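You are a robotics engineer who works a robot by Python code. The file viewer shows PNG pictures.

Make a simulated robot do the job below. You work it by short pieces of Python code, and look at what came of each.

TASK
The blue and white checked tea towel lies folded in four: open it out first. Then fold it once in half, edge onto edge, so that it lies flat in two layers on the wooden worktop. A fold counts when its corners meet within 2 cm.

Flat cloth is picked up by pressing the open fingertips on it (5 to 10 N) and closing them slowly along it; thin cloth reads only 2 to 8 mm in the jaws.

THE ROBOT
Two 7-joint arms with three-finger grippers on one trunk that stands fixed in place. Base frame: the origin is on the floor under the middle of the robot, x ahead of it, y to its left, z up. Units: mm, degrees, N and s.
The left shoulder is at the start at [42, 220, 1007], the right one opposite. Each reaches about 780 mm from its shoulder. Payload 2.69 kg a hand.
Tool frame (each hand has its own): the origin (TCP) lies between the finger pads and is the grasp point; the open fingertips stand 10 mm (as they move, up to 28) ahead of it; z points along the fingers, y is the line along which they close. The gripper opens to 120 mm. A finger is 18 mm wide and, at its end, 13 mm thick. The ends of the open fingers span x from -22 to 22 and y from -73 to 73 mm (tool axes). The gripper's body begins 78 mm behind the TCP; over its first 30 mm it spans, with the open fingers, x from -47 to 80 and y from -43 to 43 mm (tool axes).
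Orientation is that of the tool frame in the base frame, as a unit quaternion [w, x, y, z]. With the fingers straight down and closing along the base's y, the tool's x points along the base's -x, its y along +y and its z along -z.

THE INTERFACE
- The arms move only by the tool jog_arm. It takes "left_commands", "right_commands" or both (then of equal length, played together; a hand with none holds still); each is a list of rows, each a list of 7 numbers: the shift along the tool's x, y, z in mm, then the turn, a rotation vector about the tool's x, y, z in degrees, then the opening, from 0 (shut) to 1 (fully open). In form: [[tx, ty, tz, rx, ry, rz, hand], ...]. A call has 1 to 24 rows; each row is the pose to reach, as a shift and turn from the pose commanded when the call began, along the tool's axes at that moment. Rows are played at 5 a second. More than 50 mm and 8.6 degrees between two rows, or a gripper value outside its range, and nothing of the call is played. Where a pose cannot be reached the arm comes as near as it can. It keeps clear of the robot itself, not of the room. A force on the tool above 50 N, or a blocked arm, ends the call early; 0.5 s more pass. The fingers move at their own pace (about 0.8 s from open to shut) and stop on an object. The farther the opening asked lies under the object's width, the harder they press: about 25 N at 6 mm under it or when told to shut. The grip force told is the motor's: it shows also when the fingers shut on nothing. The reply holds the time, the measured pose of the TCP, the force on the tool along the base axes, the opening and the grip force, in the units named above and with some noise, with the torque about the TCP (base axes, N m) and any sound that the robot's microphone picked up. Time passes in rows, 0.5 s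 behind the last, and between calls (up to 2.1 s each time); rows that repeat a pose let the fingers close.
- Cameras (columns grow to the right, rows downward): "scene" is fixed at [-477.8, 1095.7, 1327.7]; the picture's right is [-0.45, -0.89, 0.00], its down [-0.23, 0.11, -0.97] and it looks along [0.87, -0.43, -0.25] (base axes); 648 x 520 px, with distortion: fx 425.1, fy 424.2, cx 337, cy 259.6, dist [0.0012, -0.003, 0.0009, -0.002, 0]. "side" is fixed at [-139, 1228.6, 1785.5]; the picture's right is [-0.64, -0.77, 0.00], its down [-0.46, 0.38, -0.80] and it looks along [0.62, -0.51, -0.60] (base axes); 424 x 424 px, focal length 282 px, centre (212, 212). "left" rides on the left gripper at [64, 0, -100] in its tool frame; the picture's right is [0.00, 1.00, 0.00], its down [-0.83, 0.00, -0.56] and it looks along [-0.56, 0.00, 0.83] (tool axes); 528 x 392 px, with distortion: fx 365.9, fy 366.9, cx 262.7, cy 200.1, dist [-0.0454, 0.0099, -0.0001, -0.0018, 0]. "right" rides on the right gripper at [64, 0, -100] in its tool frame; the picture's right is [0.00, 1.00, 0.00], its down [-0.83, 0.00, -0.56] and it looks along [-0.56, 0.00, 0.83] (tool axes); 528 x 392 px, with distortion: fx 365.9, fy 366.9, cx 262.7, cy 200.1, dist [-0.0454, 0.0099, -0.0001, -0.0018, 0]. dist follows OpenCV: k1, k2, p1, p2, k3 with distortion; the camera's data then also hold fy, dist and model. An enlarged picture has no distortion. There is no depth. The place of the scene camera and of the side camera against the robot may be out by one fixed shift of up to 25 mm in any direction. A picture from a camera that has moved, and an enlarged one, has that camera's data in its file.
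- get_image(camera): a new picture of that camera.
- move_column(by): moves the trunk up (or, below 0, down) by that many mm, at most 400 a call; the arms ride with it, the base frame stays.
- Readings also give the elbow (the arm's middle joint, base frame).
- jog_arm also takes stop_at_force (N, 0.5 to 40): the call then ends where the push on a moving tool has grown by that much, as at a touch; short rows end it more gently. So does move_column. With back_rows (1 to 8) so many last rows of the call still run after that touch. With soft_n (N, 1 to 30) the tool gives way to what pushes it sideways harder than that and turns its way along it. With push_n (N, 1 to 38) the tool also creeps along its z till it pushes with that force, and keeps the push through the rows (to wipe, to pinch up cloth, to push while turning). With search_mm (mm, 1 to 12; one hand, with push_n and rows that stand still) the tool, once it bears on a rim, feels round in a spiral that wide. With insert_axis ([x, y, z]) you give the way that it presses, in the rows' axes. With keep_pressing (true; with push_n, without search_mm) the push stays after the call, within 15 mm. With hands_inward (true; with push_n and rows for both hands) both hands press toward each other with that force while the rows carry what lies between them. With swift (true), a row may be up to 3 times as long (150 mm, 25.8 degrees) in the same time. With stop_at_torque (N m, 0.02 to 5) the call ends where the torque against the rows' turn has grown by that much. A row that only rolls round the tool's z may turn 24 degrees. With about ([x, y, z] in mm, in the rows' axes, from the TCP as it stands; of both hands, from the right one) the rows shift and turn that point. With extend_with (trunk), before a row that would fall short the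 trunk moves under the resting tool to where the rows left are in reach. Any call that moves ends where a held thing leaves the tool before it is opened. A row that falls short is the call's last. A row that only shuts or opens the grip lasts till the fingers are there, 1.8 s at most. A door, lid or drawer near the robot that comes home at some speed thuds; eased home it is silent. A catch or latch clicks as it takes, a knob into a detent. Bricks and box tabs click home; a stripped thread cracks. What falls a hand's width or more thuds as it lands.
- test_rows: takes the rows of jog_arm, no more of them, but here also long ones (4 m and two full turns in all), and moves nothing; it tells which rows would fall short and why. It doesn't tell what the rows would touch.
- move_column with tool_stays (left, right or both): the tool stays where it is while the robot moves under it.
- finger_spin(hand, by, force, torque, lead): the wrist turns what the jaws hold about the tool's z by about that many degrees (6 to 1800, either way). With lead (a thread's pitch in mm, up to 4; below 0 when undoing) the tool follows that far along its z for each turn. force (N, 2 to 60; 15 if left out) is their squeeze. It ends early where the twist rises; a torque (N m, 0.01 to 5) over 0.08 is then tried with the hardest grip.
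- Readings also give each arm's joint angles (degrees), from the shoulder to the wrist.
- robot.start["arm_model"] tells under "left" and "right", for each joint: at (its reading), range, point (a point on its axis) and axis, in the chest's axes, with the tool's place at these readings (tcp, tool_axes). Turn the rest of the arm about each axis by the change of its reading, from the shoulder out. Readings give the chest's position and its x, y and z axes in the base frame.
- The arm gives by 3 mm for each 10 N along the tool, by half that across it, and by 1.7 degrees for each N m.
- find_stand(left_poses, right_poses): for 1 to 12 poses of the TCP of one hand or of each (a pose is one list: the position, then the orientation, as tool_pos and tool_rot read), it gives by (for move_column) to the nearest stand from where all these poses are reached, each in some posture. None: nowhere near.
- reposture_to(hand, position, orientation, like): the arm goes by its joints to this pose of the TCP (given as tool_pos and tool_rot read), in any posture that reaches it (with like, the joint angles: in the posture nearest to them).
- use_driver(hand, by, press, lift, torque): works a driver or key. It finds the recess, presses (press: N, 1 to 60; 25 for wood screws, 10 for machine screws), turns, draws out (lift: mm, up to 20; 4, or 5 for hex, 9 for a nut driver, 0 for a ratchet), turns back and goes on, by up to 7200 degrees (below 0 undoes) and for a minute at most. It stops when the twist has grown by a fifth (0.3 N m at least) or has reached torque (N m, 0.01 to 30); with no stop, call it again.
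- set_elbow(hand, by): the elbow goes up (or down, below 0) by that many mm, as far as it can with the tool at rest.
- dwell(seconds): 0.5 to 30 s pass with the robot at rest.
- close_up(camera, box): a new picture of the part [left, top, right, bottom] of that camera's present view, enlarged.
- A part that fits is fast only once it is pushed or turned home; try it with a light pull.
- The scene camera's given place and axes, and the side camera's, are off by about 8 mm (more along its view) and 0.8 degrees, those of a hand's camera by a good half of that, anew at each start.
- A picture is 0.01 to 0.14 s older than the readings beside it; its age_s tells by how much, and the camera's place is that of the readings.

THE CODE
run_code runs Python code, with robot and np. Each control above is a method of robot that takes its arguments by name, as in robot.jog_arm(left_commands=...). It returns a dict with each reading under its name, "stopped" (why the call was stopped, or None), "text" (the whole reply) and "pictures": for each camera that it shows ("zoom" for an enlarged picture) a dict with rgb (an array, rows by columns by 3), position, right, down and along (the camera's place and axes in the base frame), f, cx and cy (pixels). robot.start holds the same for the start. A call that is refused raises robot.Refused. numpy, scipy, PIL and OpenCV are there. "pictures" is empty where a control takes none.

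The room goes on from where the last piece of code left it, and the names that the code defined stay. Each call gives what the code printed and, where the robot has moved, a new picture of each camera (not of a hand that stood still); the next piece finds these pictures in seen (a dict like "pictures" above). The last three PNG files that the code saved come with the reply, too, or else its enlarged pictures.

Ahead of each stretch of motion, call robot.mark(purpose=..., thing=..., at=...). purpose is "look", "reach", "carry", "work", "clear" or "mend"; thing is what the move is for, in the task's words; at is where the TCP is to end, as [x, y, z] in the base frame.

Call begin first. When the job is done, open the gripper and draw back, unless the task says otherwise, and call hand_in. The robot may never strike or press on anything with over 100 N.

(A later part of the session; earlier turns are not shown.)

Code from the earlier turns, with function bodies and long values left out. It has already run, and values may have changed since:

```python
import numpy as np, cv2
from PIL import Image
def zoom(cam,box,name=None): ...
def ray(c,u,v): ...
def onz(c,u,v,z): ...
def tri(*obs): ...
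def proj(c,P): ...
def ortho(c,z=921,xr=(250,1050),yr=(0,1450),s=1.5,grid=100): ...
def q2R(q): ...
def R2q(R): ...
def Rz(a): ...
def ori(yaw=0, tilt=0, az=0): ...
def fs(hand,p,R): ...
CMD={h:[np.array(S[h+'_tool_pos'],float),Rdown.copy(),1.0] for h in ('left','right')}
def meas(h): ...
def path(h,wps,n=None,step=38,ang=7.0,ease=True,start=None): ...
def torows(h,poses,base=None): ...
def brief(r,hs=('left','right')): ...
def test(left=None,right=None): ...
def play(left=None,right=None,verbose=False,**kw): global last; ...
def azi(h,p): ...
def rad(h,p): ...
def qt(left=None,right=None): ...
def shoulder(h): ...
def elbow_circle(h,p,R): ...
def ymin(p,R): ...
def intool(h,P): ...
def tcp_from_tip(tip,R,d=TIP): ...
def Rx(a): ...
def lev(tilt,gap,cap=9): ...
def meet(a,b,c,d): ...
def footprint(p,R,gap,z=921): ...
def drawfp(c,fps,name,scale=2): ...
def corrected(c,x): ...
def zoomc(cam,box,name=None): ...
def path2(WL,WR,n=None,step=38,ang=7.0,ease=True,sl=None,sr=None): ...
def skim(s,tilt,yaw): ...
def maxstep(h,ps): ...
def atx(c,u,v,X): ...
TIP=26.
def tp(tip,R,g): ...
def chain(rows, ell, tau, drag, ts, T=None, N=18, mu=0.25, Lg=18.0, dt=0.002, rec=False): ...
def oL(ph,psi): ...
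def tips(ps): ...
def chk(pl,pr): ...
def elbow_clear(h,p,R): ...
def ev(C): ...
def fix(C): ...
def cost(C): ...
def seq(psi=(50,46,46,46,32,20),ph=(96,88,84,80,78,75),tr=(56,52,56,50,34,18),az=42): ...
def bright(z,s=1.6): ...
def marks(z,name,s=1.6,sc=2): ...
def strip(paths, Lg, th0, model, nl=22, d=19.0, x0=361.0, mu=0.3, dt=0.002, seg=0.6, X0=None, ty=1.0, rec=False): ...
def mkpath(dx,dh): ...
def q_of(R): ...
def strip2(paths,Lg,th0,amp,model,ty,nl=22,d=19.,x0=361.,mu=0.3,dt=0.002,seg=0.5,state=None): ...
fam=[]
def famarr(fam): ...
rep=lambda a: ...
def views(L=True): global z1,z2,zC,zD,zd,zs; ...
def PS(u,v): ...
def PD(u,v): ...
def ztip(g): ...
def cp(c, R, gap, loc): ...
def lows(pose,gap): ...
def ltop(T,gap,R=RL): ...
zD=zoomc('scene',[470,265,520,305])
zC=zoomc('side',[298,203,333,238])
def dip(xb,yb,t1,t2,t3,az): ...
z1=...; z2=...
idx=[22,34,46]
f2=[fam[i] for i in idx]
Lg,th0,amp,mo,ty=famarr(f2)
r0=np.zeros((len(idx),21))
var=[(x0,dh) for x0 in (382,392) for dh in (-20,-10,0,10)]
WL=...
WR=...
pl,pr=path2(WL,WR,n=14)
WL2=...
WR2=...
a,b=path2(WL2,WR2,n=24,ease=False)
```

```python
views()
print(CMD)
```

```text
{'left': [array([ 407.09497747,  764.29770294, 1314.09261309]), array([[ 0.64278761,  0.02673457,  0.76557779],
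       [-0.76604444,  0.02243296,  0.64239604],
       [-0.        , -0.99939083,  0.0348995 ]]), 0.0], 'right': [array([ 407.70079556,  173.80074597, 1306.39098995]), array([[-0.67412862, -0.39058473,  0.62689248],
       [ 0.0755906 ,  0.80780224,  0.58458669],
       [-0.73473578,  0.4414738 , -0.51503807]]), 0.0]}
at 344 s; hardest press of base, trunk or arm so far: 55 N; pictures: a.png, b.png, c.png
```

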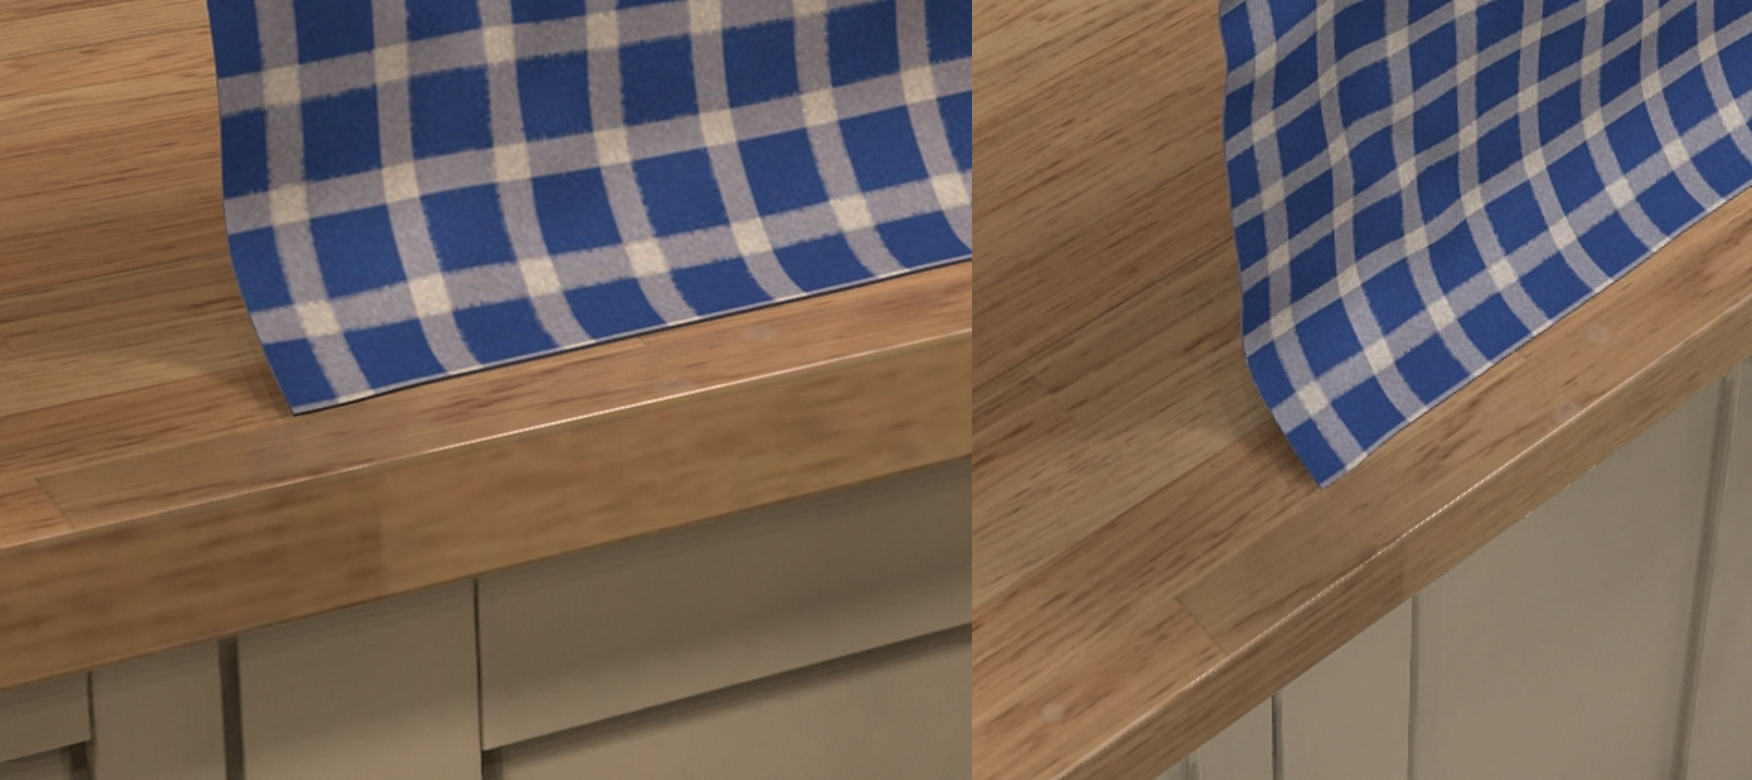

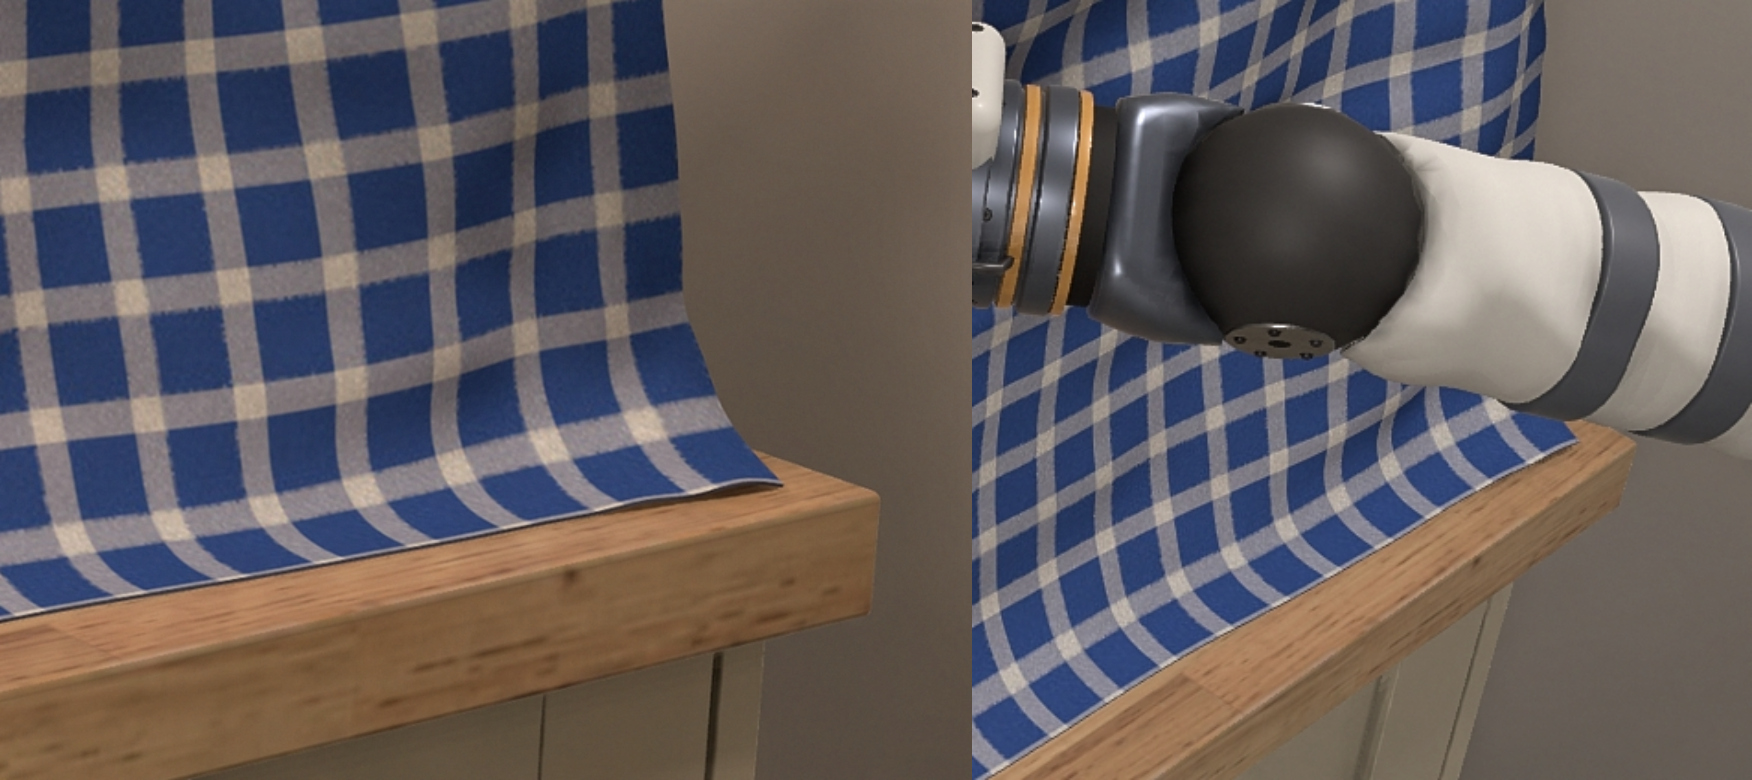

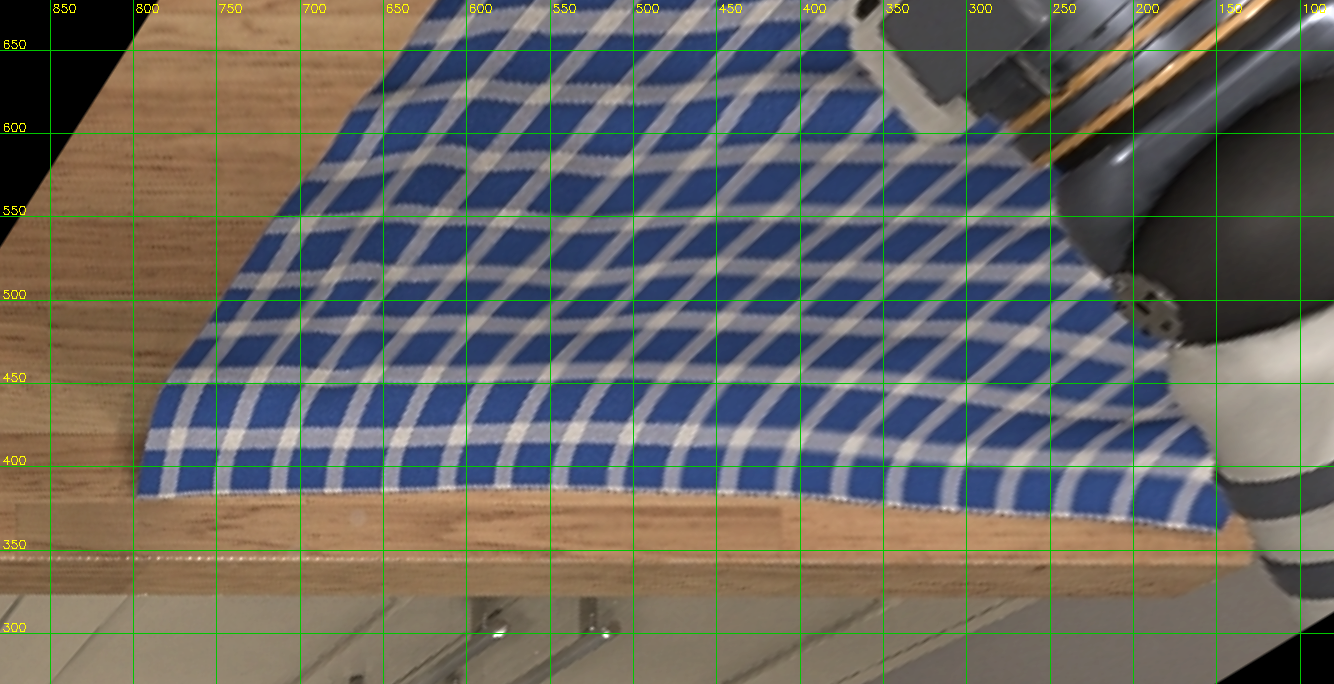

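```python
print(tri((z1,*PS(294,411)),(z2,*PD(1323,488))), tri((zD,*PS(782,484)),(zC,*PD(1578,440))))
WL=[tp((480,782,1266),oL(89,42),0),tp((540,783,1205),oL(87,45),0),tp((578,784,1160),oL(85,47),0),tp((586,784,1106),oL(82,47),0)]
WR=[tp((474,190,1243),ori(12,56,43),0),tp((530,191,1184),ori(12,55,42),0),tp((566,192,1140),ori(11,54,42),0),tp((572,192,1092),ori(10,50,42),0)]
pl,pr=path2(WL,WR,n=14)
if chk(pl,pr):
    robot.mark(purpose='work',thing='tea towel',at=[float(v) for v in pl[-1][0]])
    play(pl,pr)
    views()
```

```text
(array([381. , 797.1, 921. ]), [0.3, 0.3]) (array([359.1, 149.3, 922.5]), [0.2, 0.2])
n 14 every row is in reach | ymin -146 | span 592.0 592.0 | steps (np.float64(23.1), np.float64(1.2)) (np.float64(22.4), np.float64(1.7))
t 347.2 stopped: None
  left [568.5, 768.6, 1105.8] [-0.611, 0.703, -0.275, 0.239] F [-0.3, -1.2, -0.6] gap 2.1 grip 24.9 
    J [-31.7, 143.3, 142.4, 28.0, 26.4, -8.6, 76.4] elb [241.0, 407.0, 1107.8]
  right [557.6, 178.8, 1105.7] [0.336, -0.076, 0.903, 0.258] F [-0.2, 0.6, -0.4] gap 2.3 grip 21.9 
    J [138.2, -12.3, 108.6, 43.0, -97.0, -68.4, 51.0] elb [297.0, -133.0, 1125.7]
at 348 s; hardest press of base, trunk or arm so far: 55 N; pictures: scene, right, left, side, a.png, b.png, c.png
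```

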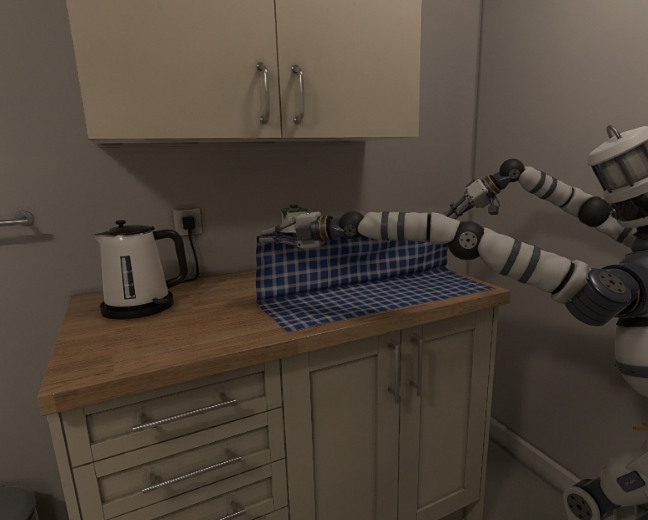

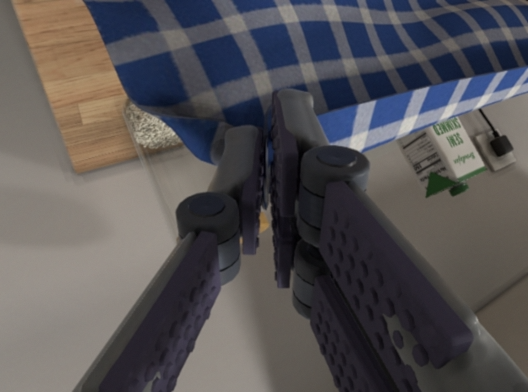

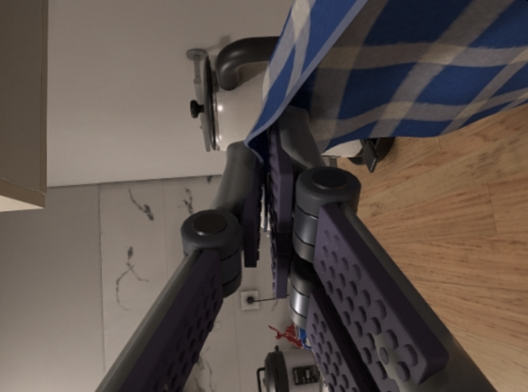

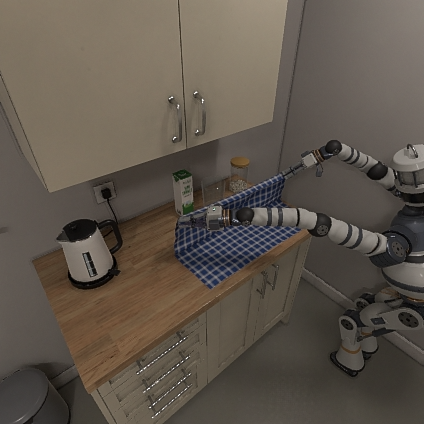

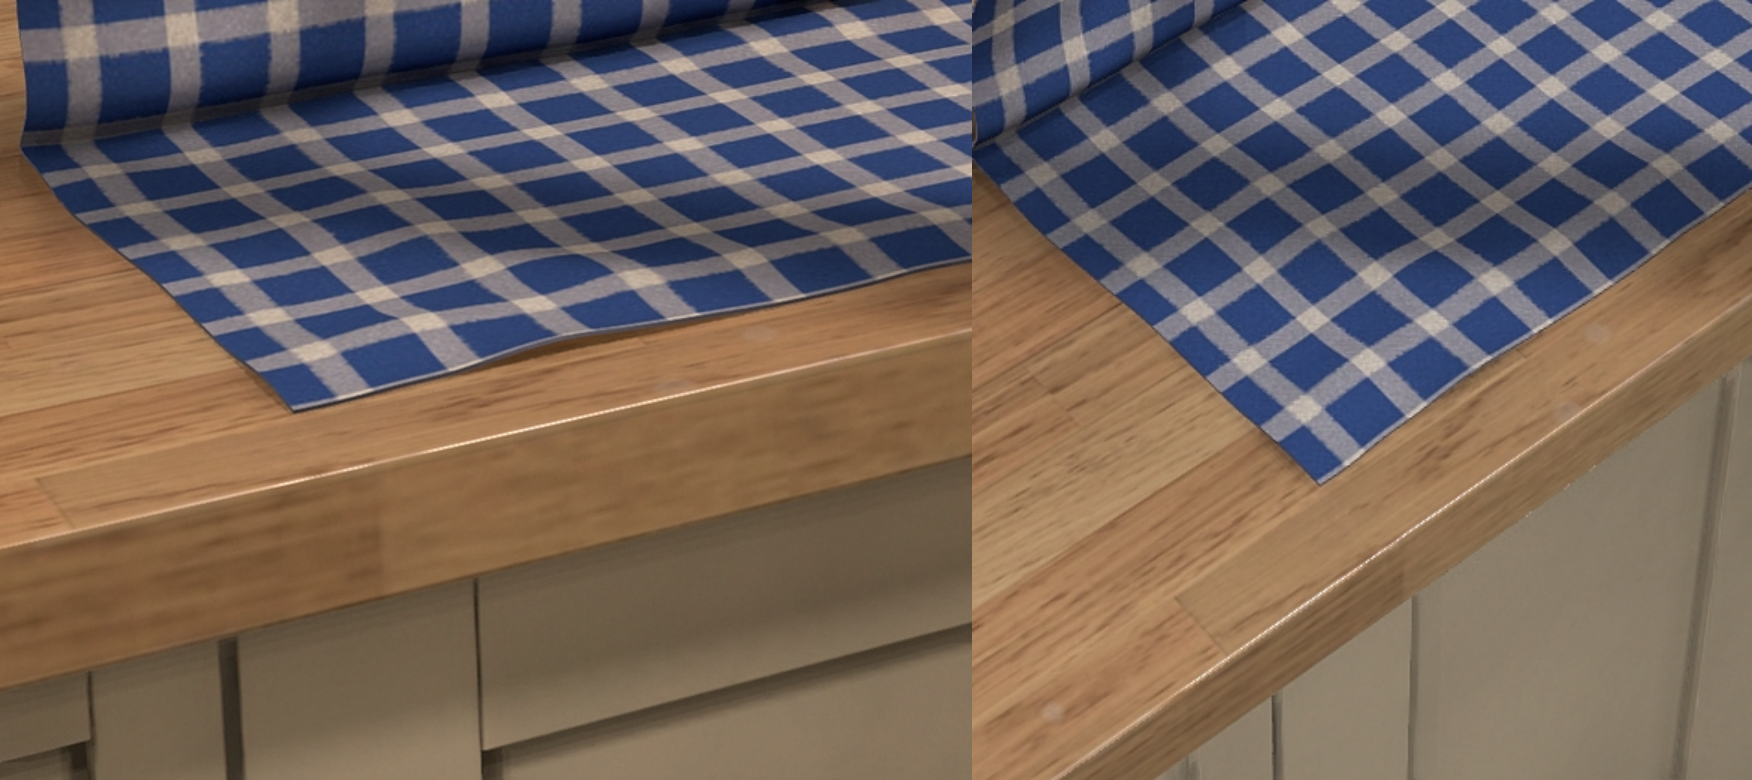

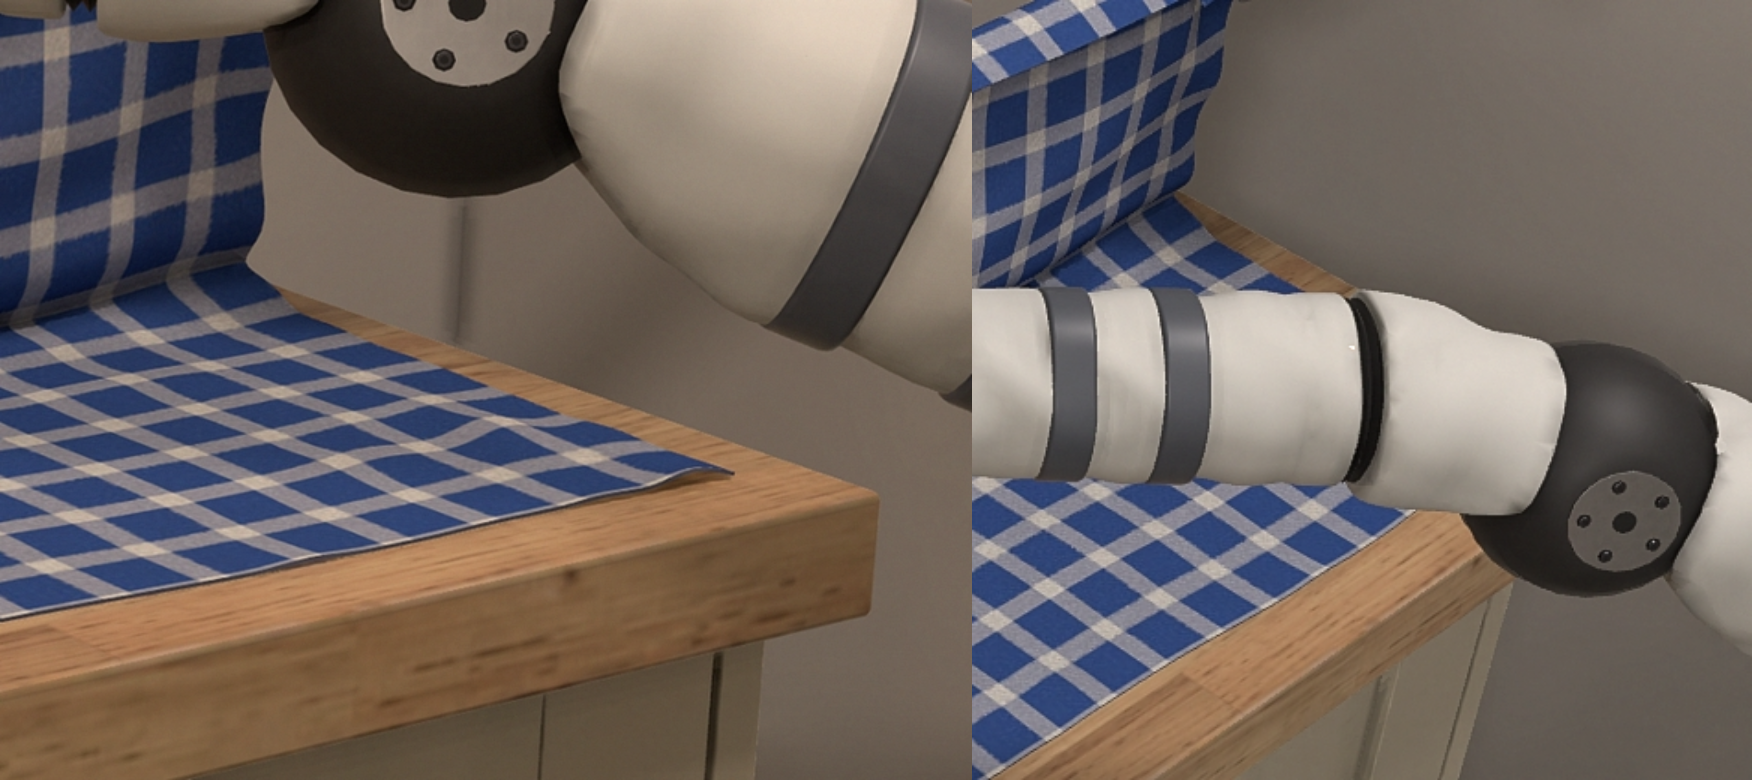

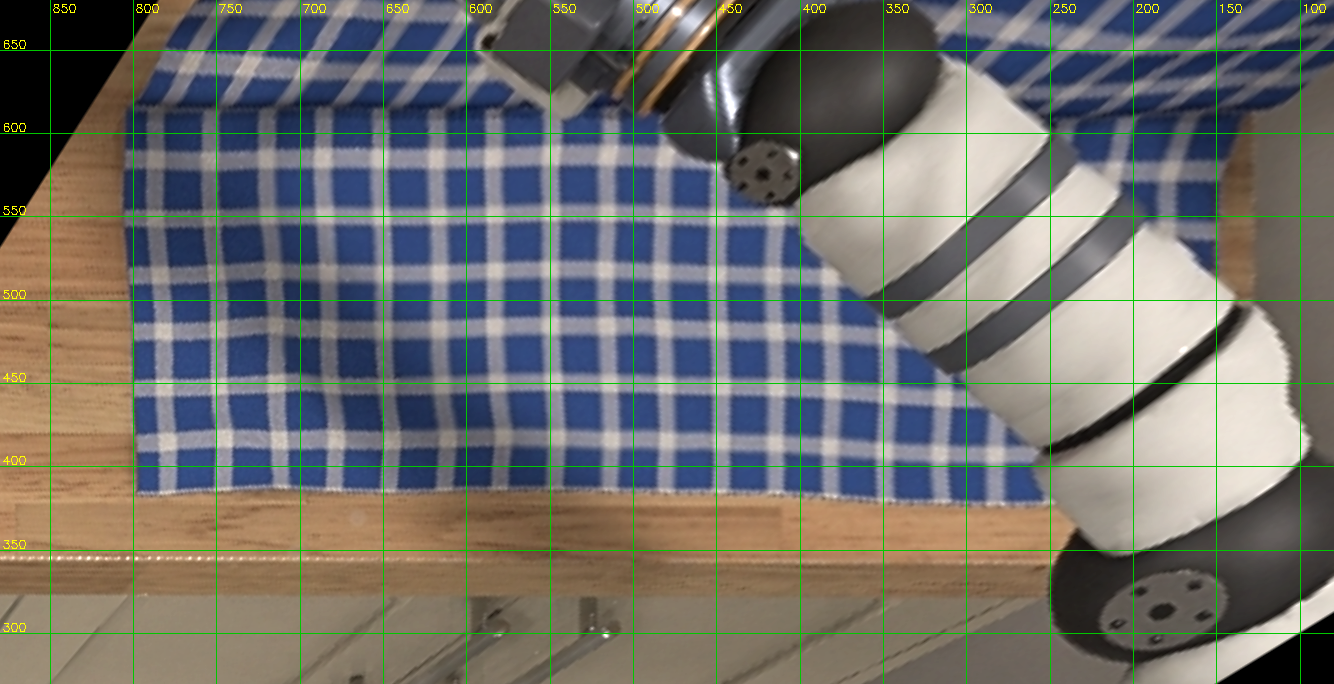

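```python
print('L corner',tri((z1,*PS(293,409)),(z2,*PD(1319,484))))
print('R corner',onz(zD,*PS(733,473),922),onz(zD,*PS(733,473),925))
print('R crease end',tri((zD,*PS(246,261)),(zC,*PD(1172,194))))
print('L crease end',onz(z1,*PS(21,147),922))
for p in [(300,308),(420,362),(520,398),(600,425),(660,449),(690,468),(640,487),(400,543),(100,602)]:
    print(p,onz(zD,*PS(*p),922))
```

```text
L corner (array([383.9, 796.5, 920.2]), [0.5, 0.5])
R corner [374.59616434 153.18064091 922.        ] [368.23641965 160.22025075 925.        ]
R crease end (array([601.3, 147.9, 933.6]), [0.3, 0.3])
L crease end [613.25095616 802.73448818 922.        ]
(300, 308) [577.36641061 143.50246262 922.        ]
(420, 362) [508.39629625 153.06254235 922.        ]
(520, 398) [462.58906749 153.51604327 922.        ]
(600, 425) [429.18664465 152.50457355 922.        ]
(660, 449) [402.36091793 154.55134833 922.        ]
(690, 468) [384.42398679 160.63680021 922.        ]
(640, 487) [378.70849681 186.94801695 922.        ]
(400, 543) [375.77120476 283.53377051 922.        ]
(100, 602) [379.31676499 389.36752993 922.        ]
at 348 s; hardest press of base, trunk or arm so far: 55 N; pictures: none, as the robot has not moved
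```

```python
WL=[tp((541,784,1060),oL(80,38),0),tp((496,784,1016),oL(78,27),0),tp((451,784,977),oL(77,19),0),tp((426,784,960),oL(76,18),0)]
WR=[tp((528,193,1048),ori(10,40,42),0),tp((482,193,1007),ori(10,30,42),0),tp((436,194,968),ori(10,21,36),0),tp((410,195,946),ori(10,16,28),0)]
pl,pr=path2(WL,WR,n=12)
ok=chk(pl,pr)
print([round(ztip(g),1) for g in (0,10,20,30,40,50,60,80,100,120)],TIP)
# reach of level-finger poses at the right corner
for yaw,tilt in [(6,8),(6,12),(10,10),(10,15),(14,12),(14,18),(20,12),(20,18),(25,15),(0,15),(0,22),(10,22),(10,30)]:
    out=[]
    for tip in [(388,197,916),(390,177,916)]:
        a=path('right',[tp(tip,ori(yaw,tilt,yaw),0)],n=1) if False else [tp(tip,ori(yaw,tilt,yaw),0)]
        r=robot.test_rows(right_commands=torows('right',pr[2::3]+a))
        out.append(r['text'][:110])
    print(yaw,tilt,out)
```

```text
n 12 every row is in reach | ymin -135 | span 589.0 592.0 | steps (np.float64(22.2), np.float64(3.8)) (np.float64(21.4), np.float64(3.5))
[np.float64(25.9), np.float64(26.3), np.float64(26.5), np.float64(26.3), np.float64(25.9), np.float64(25.1), np.float64(23.9), np.float64(20.5), np.float64(15.5), np.float64(8.5)] 26.0
6 8 ["right hand would fall short: row 5 (row 5: the arm would meet the robot's body; short by 35.0 mm and 10.0 degr", "right hand would fall short: row 5 (row 5: the arm would meet the robot's body; short by 26.0 mm and 7.0 degre"]
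6 12 ["right hand would fall short: row 5 (row 5: the arm would meet the robot's body; short by 36.0 mm and 7.0 degre", 'every row is in reach']
10 10 ["right hand would fall short: row 5 (row 5: the arm would meet the robot's body; short by 36.0 mm and 7.0 degre", "right hand would fall short: row 5 (row 5: the arm would meet the robot's body; short by 3.0 mm and 1.0 degree"]
10 15 ["right hand would fall short: row 5 (row 5: the arm would meet the robot's body; short by 25.0 mm and 3.0 degre", 'every row is in reach']
14 12 ["right hand would fall short: row 5 (row 5: the arm would meet the robot's body; short by 24.0 mm and 5.0 degre", 'every row is in reach']
14 18 ['every row is in reach', 'every row is in reach']
20 12 ["right hand would fall short: row 5 (row 5: the arm would meet the robot's body; short by 27.0 mm and 9.0 degre", 'every row is in reach']
20 18 ['every row is in reach', 'every row is in reach']
25 15 ['every row is in reach', 'every row is in reach']
0 15 ["right hand would fall short: row 5 (row 5: the arm would meet the robot's body; short by 28.0 mm and 9.0 degre", 'every row is in reach']
0 22 ["right hand would fall short: row 5 (row 5: the arm would meet the robot's body; short by 30.0 mm and 10.0 degr", 'every row is in reach']
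10 22 ['every row is in reach', 'every row is in reach']
10 30 ['every row is in reach', 'every row is in reach']
at 348 s; hardest press of base, trunk or arm so far: 55 N; pictures: scene, side
```

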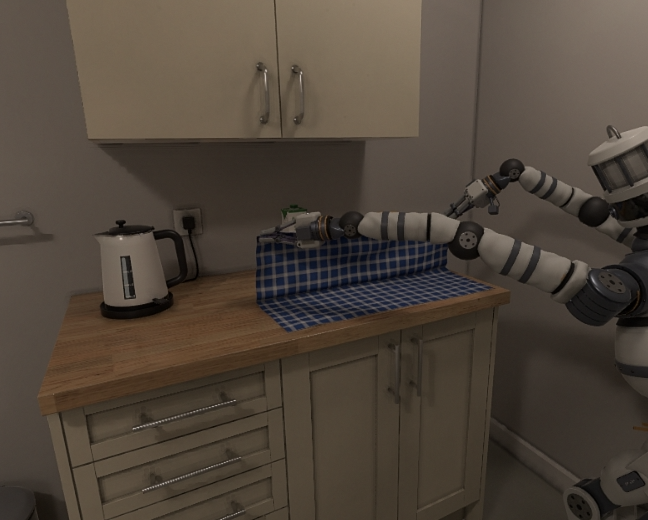

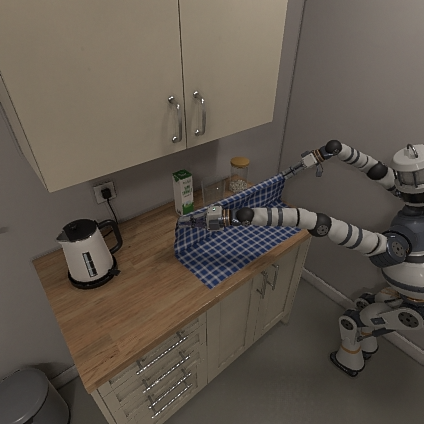

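```python
WL=[tp((541,783,1060),oL(80,38),0),tp((496,782,1016),oL(78,27),0),tp((451,781,977),oL(77,19),0),tp((424,780,958),oL(76,18),0)]
WR=[tp((528,192,1048),ori(11,40,42),0),tp((482,192,1007),ori(12,30,40),0),tp((436,192,968),ori(13,22,34),0),tp((408,192,945),ori(14,18,28),0)]
pl,pr=path2(WL,WR,n=12)
if chk(pl,pr):
    robot.mark(purpose='work',thing='tea towel',at=[float(v) for v in pl[-1][0]])
    play(pl,pr)
    views()
```

```text
n 12 every row is in reach | ymin -135 | span 588.0 592.0 | steps (np.float64(22.4), np.float64(3.8)) (np.float64(21.7), np.float64(3.5))
t 351.2 stopped: None
  left [399.4, 775.0, 961.4] [-0.499, 0.641, -0.46, 0.359] F [0.2, 0.3, -0.1] gap 2.1 grip 24.7 
    J [0.2, 124.5, 121.8, 61.6, 92.4, -50.3, -27.6] elb [115.3, 472.6, 1128.4]
  right [400.6, 188.4, 968.8] [0.144, -0.119, 0.981, 0.059] F [0.6, 0.9, 0.5] gap 2.3 grip 22.3 
    J [136.9, -19.0, 100.9, 60.7, -86.4, -92.5, 68.1] elb [286.3, -99.5, 1108.2]
at 351 s; hardest press of base, trunk or arm so far: 55 N; pictures: scene, right, left, side, a.png, b.png, c.png
```

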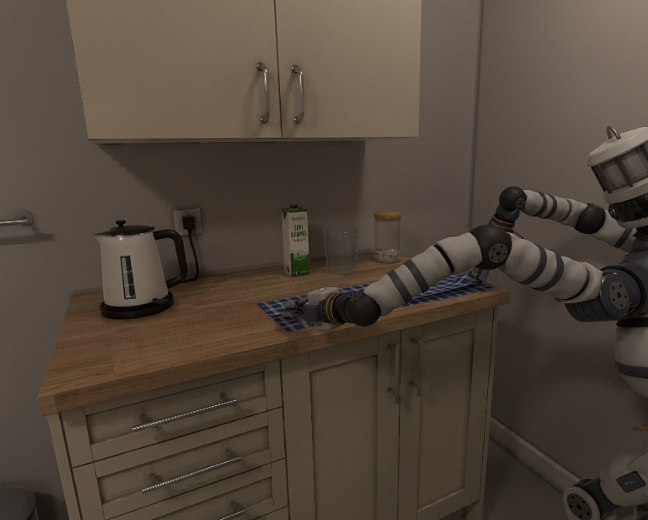

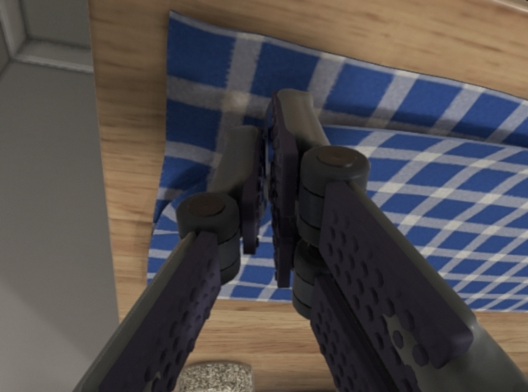

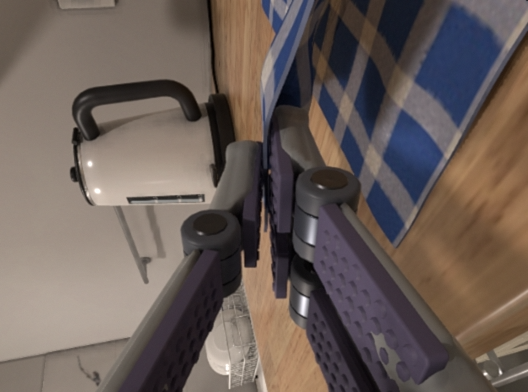

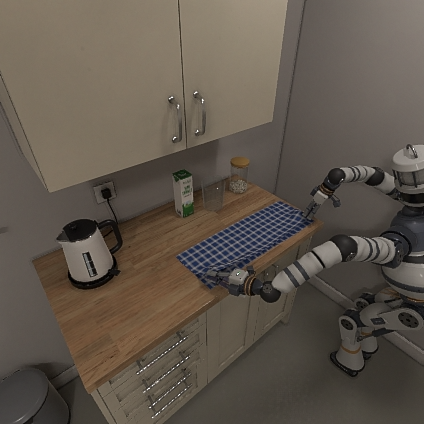

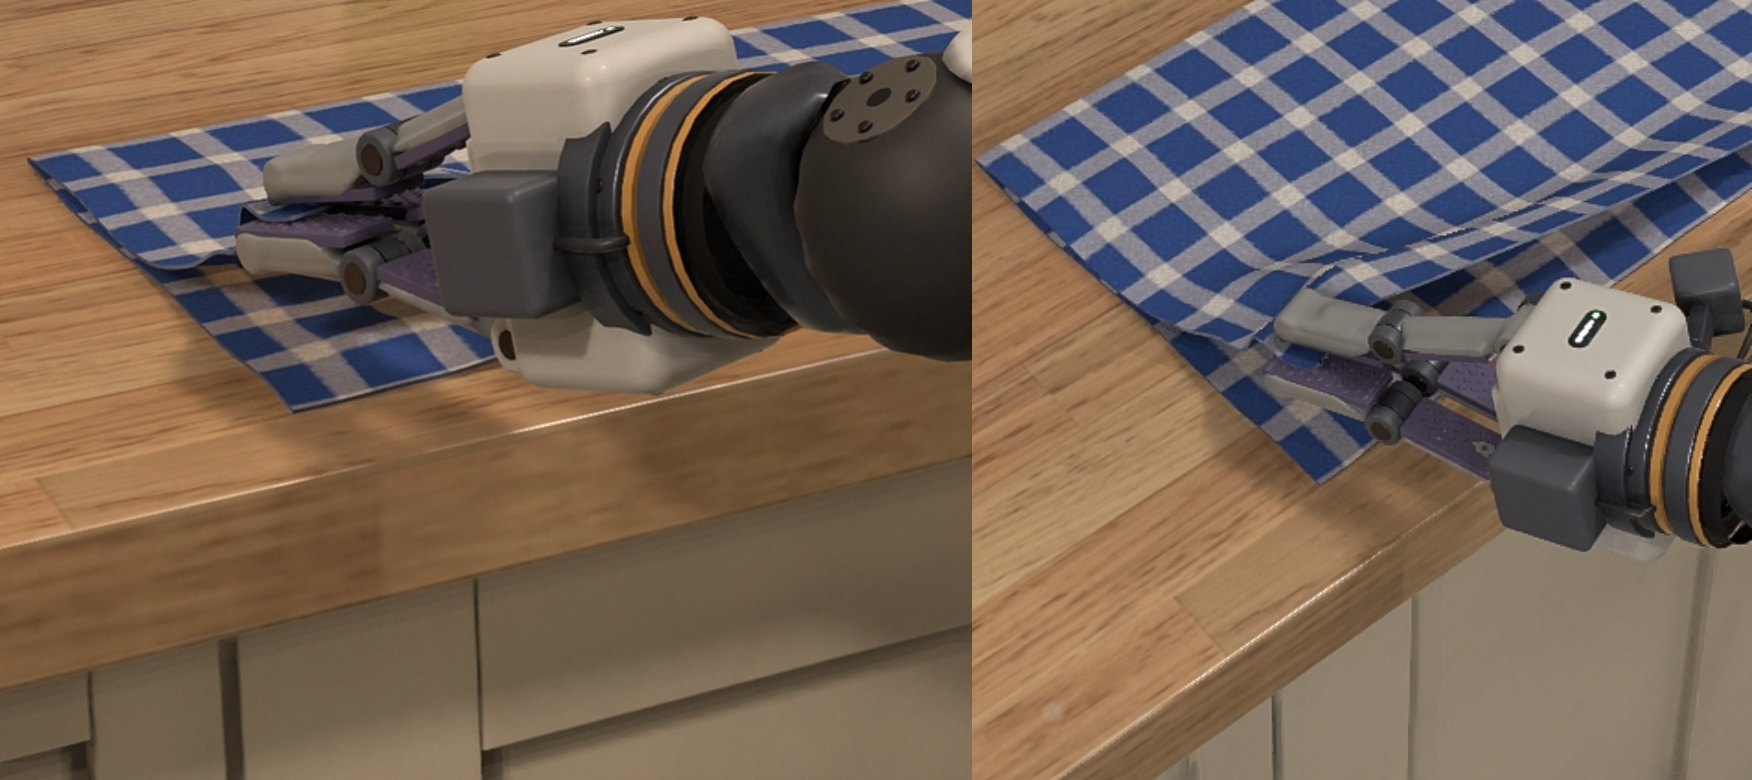

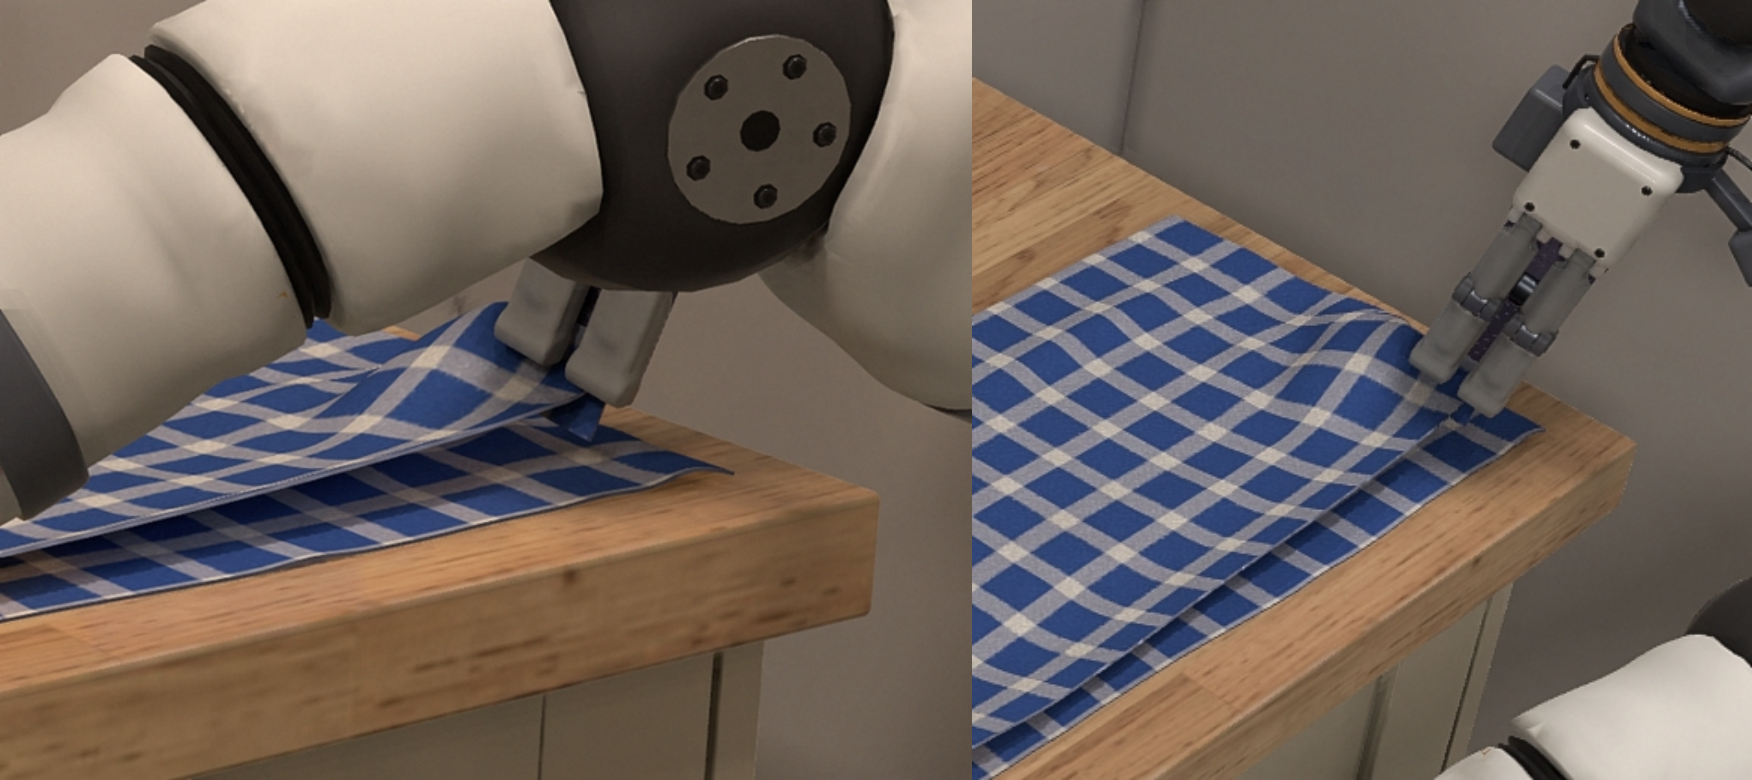

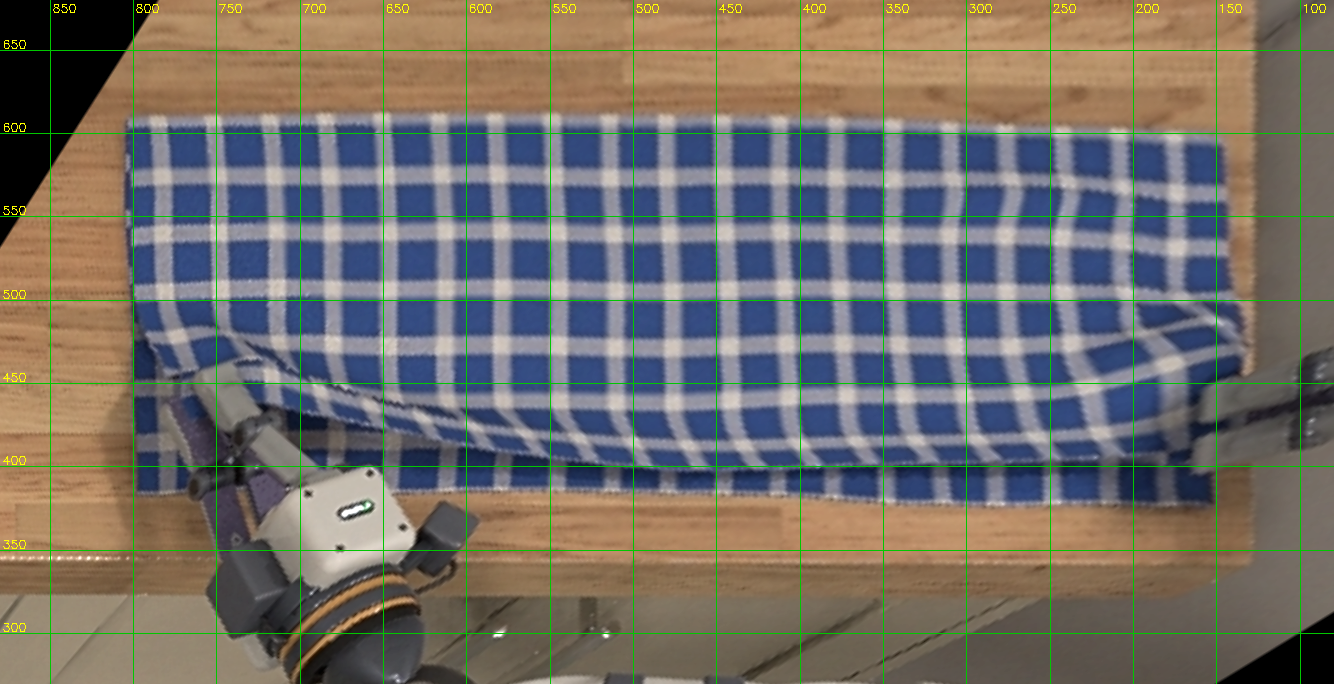

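```python
print('top L corner?',tri((z1,*PS(268,222)),(z2,*PD(1316,368))))
print('top R corner?',tri((zD,*PS(590,440)),(zC,*PD(1462,424))))
print('low R corner',tri((zD,*PS(733,473)),(zC,*PD(1544,431))))
print('fold ends',tri((z1,*PS(28,159)),(z2,*PD(976,161))),onz(zC,*PD(1172,215),923))
zr=zoom('right',[130,0,400,270]); Image.fromarray(bright(zr,1.5)).resize((1000,1000)).save('a.png') if zr['rgb'].shape[0]==zr['rgb'].shape[1] else Image.fromarray(bright(zr,1.5)).save('a.png')
zl=zoom('left',[200,60,440,280]); Image.fromarray(bright(zl,1.4)).save('b.png')
zq=zoomc('scene',[460,265,505,300]); Image.fromarray(bright(zq,1.6)).save('c.png')
print(zr['rgb'].shape,zl['rgb'].shape,zq['rgb'].shape)
```

```text
top L corner? (array([394.4, 793.2, 970.9]), [3.6, 3.6])
top R corner? (array([393.3, 193.7, 933.7]), [0.1, 0.1])
low R corner (array([372.8, 155.5, 922.8]), [0.2, 0.2])
fold ends (array([610.8, 801.9, 918.3]), [0.5, 0.5]) [598.08948863 149.99166836 923.        ]
(393, 528, 3) (393, 528, 3) (520, 648, 3)
at 351 s; hardest press of base, trunk or arm so far: 55 N; pictures: a.png, b.png, c.png
```

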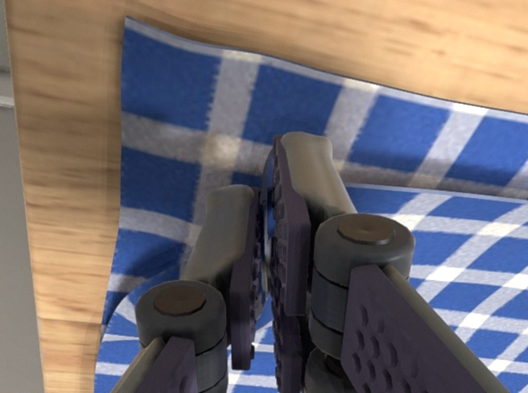

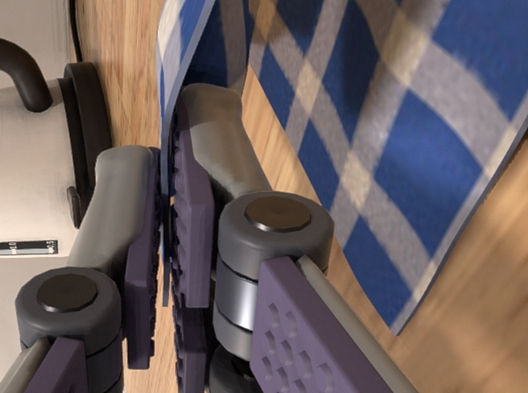

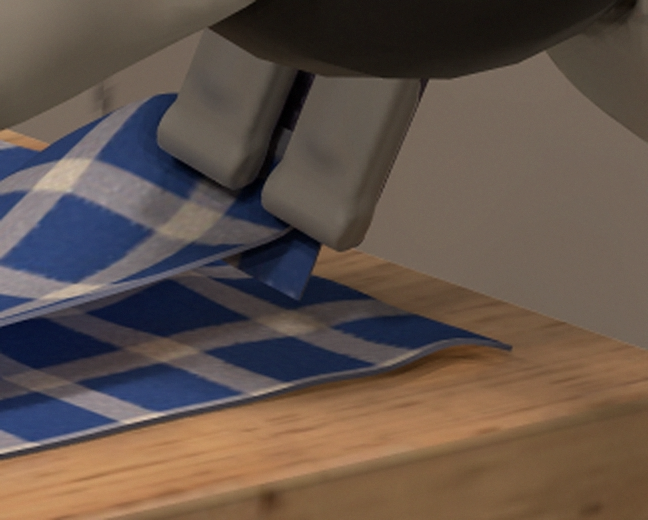

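```python
za=zoomc('scene',[272,298,312,330]); zb=zoomc('side',[196,264,224,292])
Image.fromarray(np.hstack([cv2.resize(bright(za,1.6),(972,780)),cv2.resize(bright(zb,1.4),(780,780))])).save('a.png')
p,R=meas('left'); tip=p+R@np.array([0,0,26.]); print(tip)
for d in [(0,0,0)]:
    print(proj(za,(tip+np.array([-4,0,9.5]))[None])*1.5, proj(zb,(tip+np.array([-4,0,9.5]))[None])*780/424+np.array([972,0]))
```

```text
[423.29359463 783.04246858 955.04273369]
[[366.27571372 259.00213516]] [[1289.85072142  278.68687489]]
at 351 s; hardest press of base, trunk or arm so far: 55 N; pictures: a.png
```

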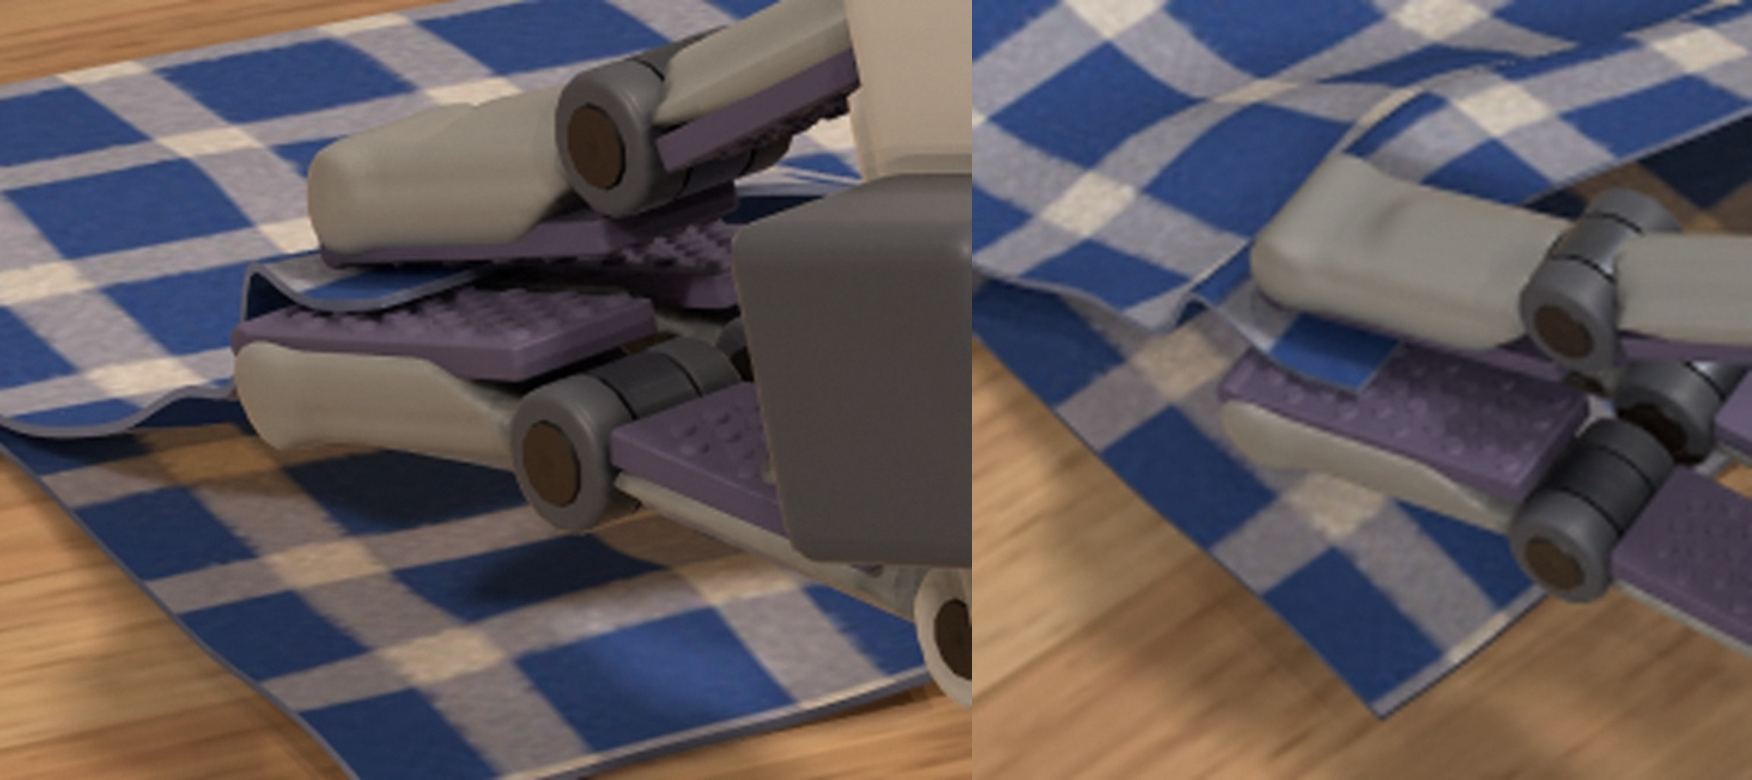

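```python
for u,v in [(415,302),(435,296),(455,287)]:
    print(tri((za,*PS(u,v)),(zb,*PD(1358,391))))
print('bend',tri((za,*PS(252,268)),(zb,*PD(1192,294))))
for R in [ori(14,18,28),ori(14,19,36),ori(14,20,45),ori(12,20,50),ori(10,18,55),ori(14,16,50)]:
    for tip in [(389,204,921),(389,208,919)]:
        print(np.round(R[:,2],2),tip,qt(right=[tp((394,190,937),ori(14,18,28),0),tp(tip,R,0)])[:120])
```

```text
(array([397. , 787.6, 967.5]), [1.8, 1.8])
(array([397.1, 786.4, 967.4]), [2.8, 2.8])
(array([397. , 785.4, 967.7]), [3.9, 3.9])
bend (array([427. , 793.1, 962.7]), [0.5, 0.5])
[ 0.27  0.15 -0.95] (389, 204, 921) every row is in reach
[ 0.27  0.15 -0.95] (389, 208, 919) every row is in reach
[ 0.26  0.19 -0.95] (389, 204, 921) every row is in reach
[ 0.26  0.19 -0.95] (389, 208, 919) every row is in reach
[ 0.24  0.24 -0.94] (389, 204, 921) every row is in reach
[ 0.24  0.24 -0.94] (389, 208, 919) every row is in reach
[ 0.22  0.26 -0.94] (389, 204, 921) every row is in reach
[ 0.22  0.26 -0.94] (389, 208, 919) every row is in reach
[ 0.18  0.25 -0.95] (389, 204, 921) every row is in reach
[ 0.18  0.25 -0.95] (389, 208, 919) every row is in reach
[ 0.18  0.21 -0.96] (389, 204, 921) every row is in reach
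[ 0.18  0.21 -0.96] (389, 208, 919) every row is in reach
at 351 s; hardest press of base, trunk or arm so far: 55 N; pictures: scene, side
```

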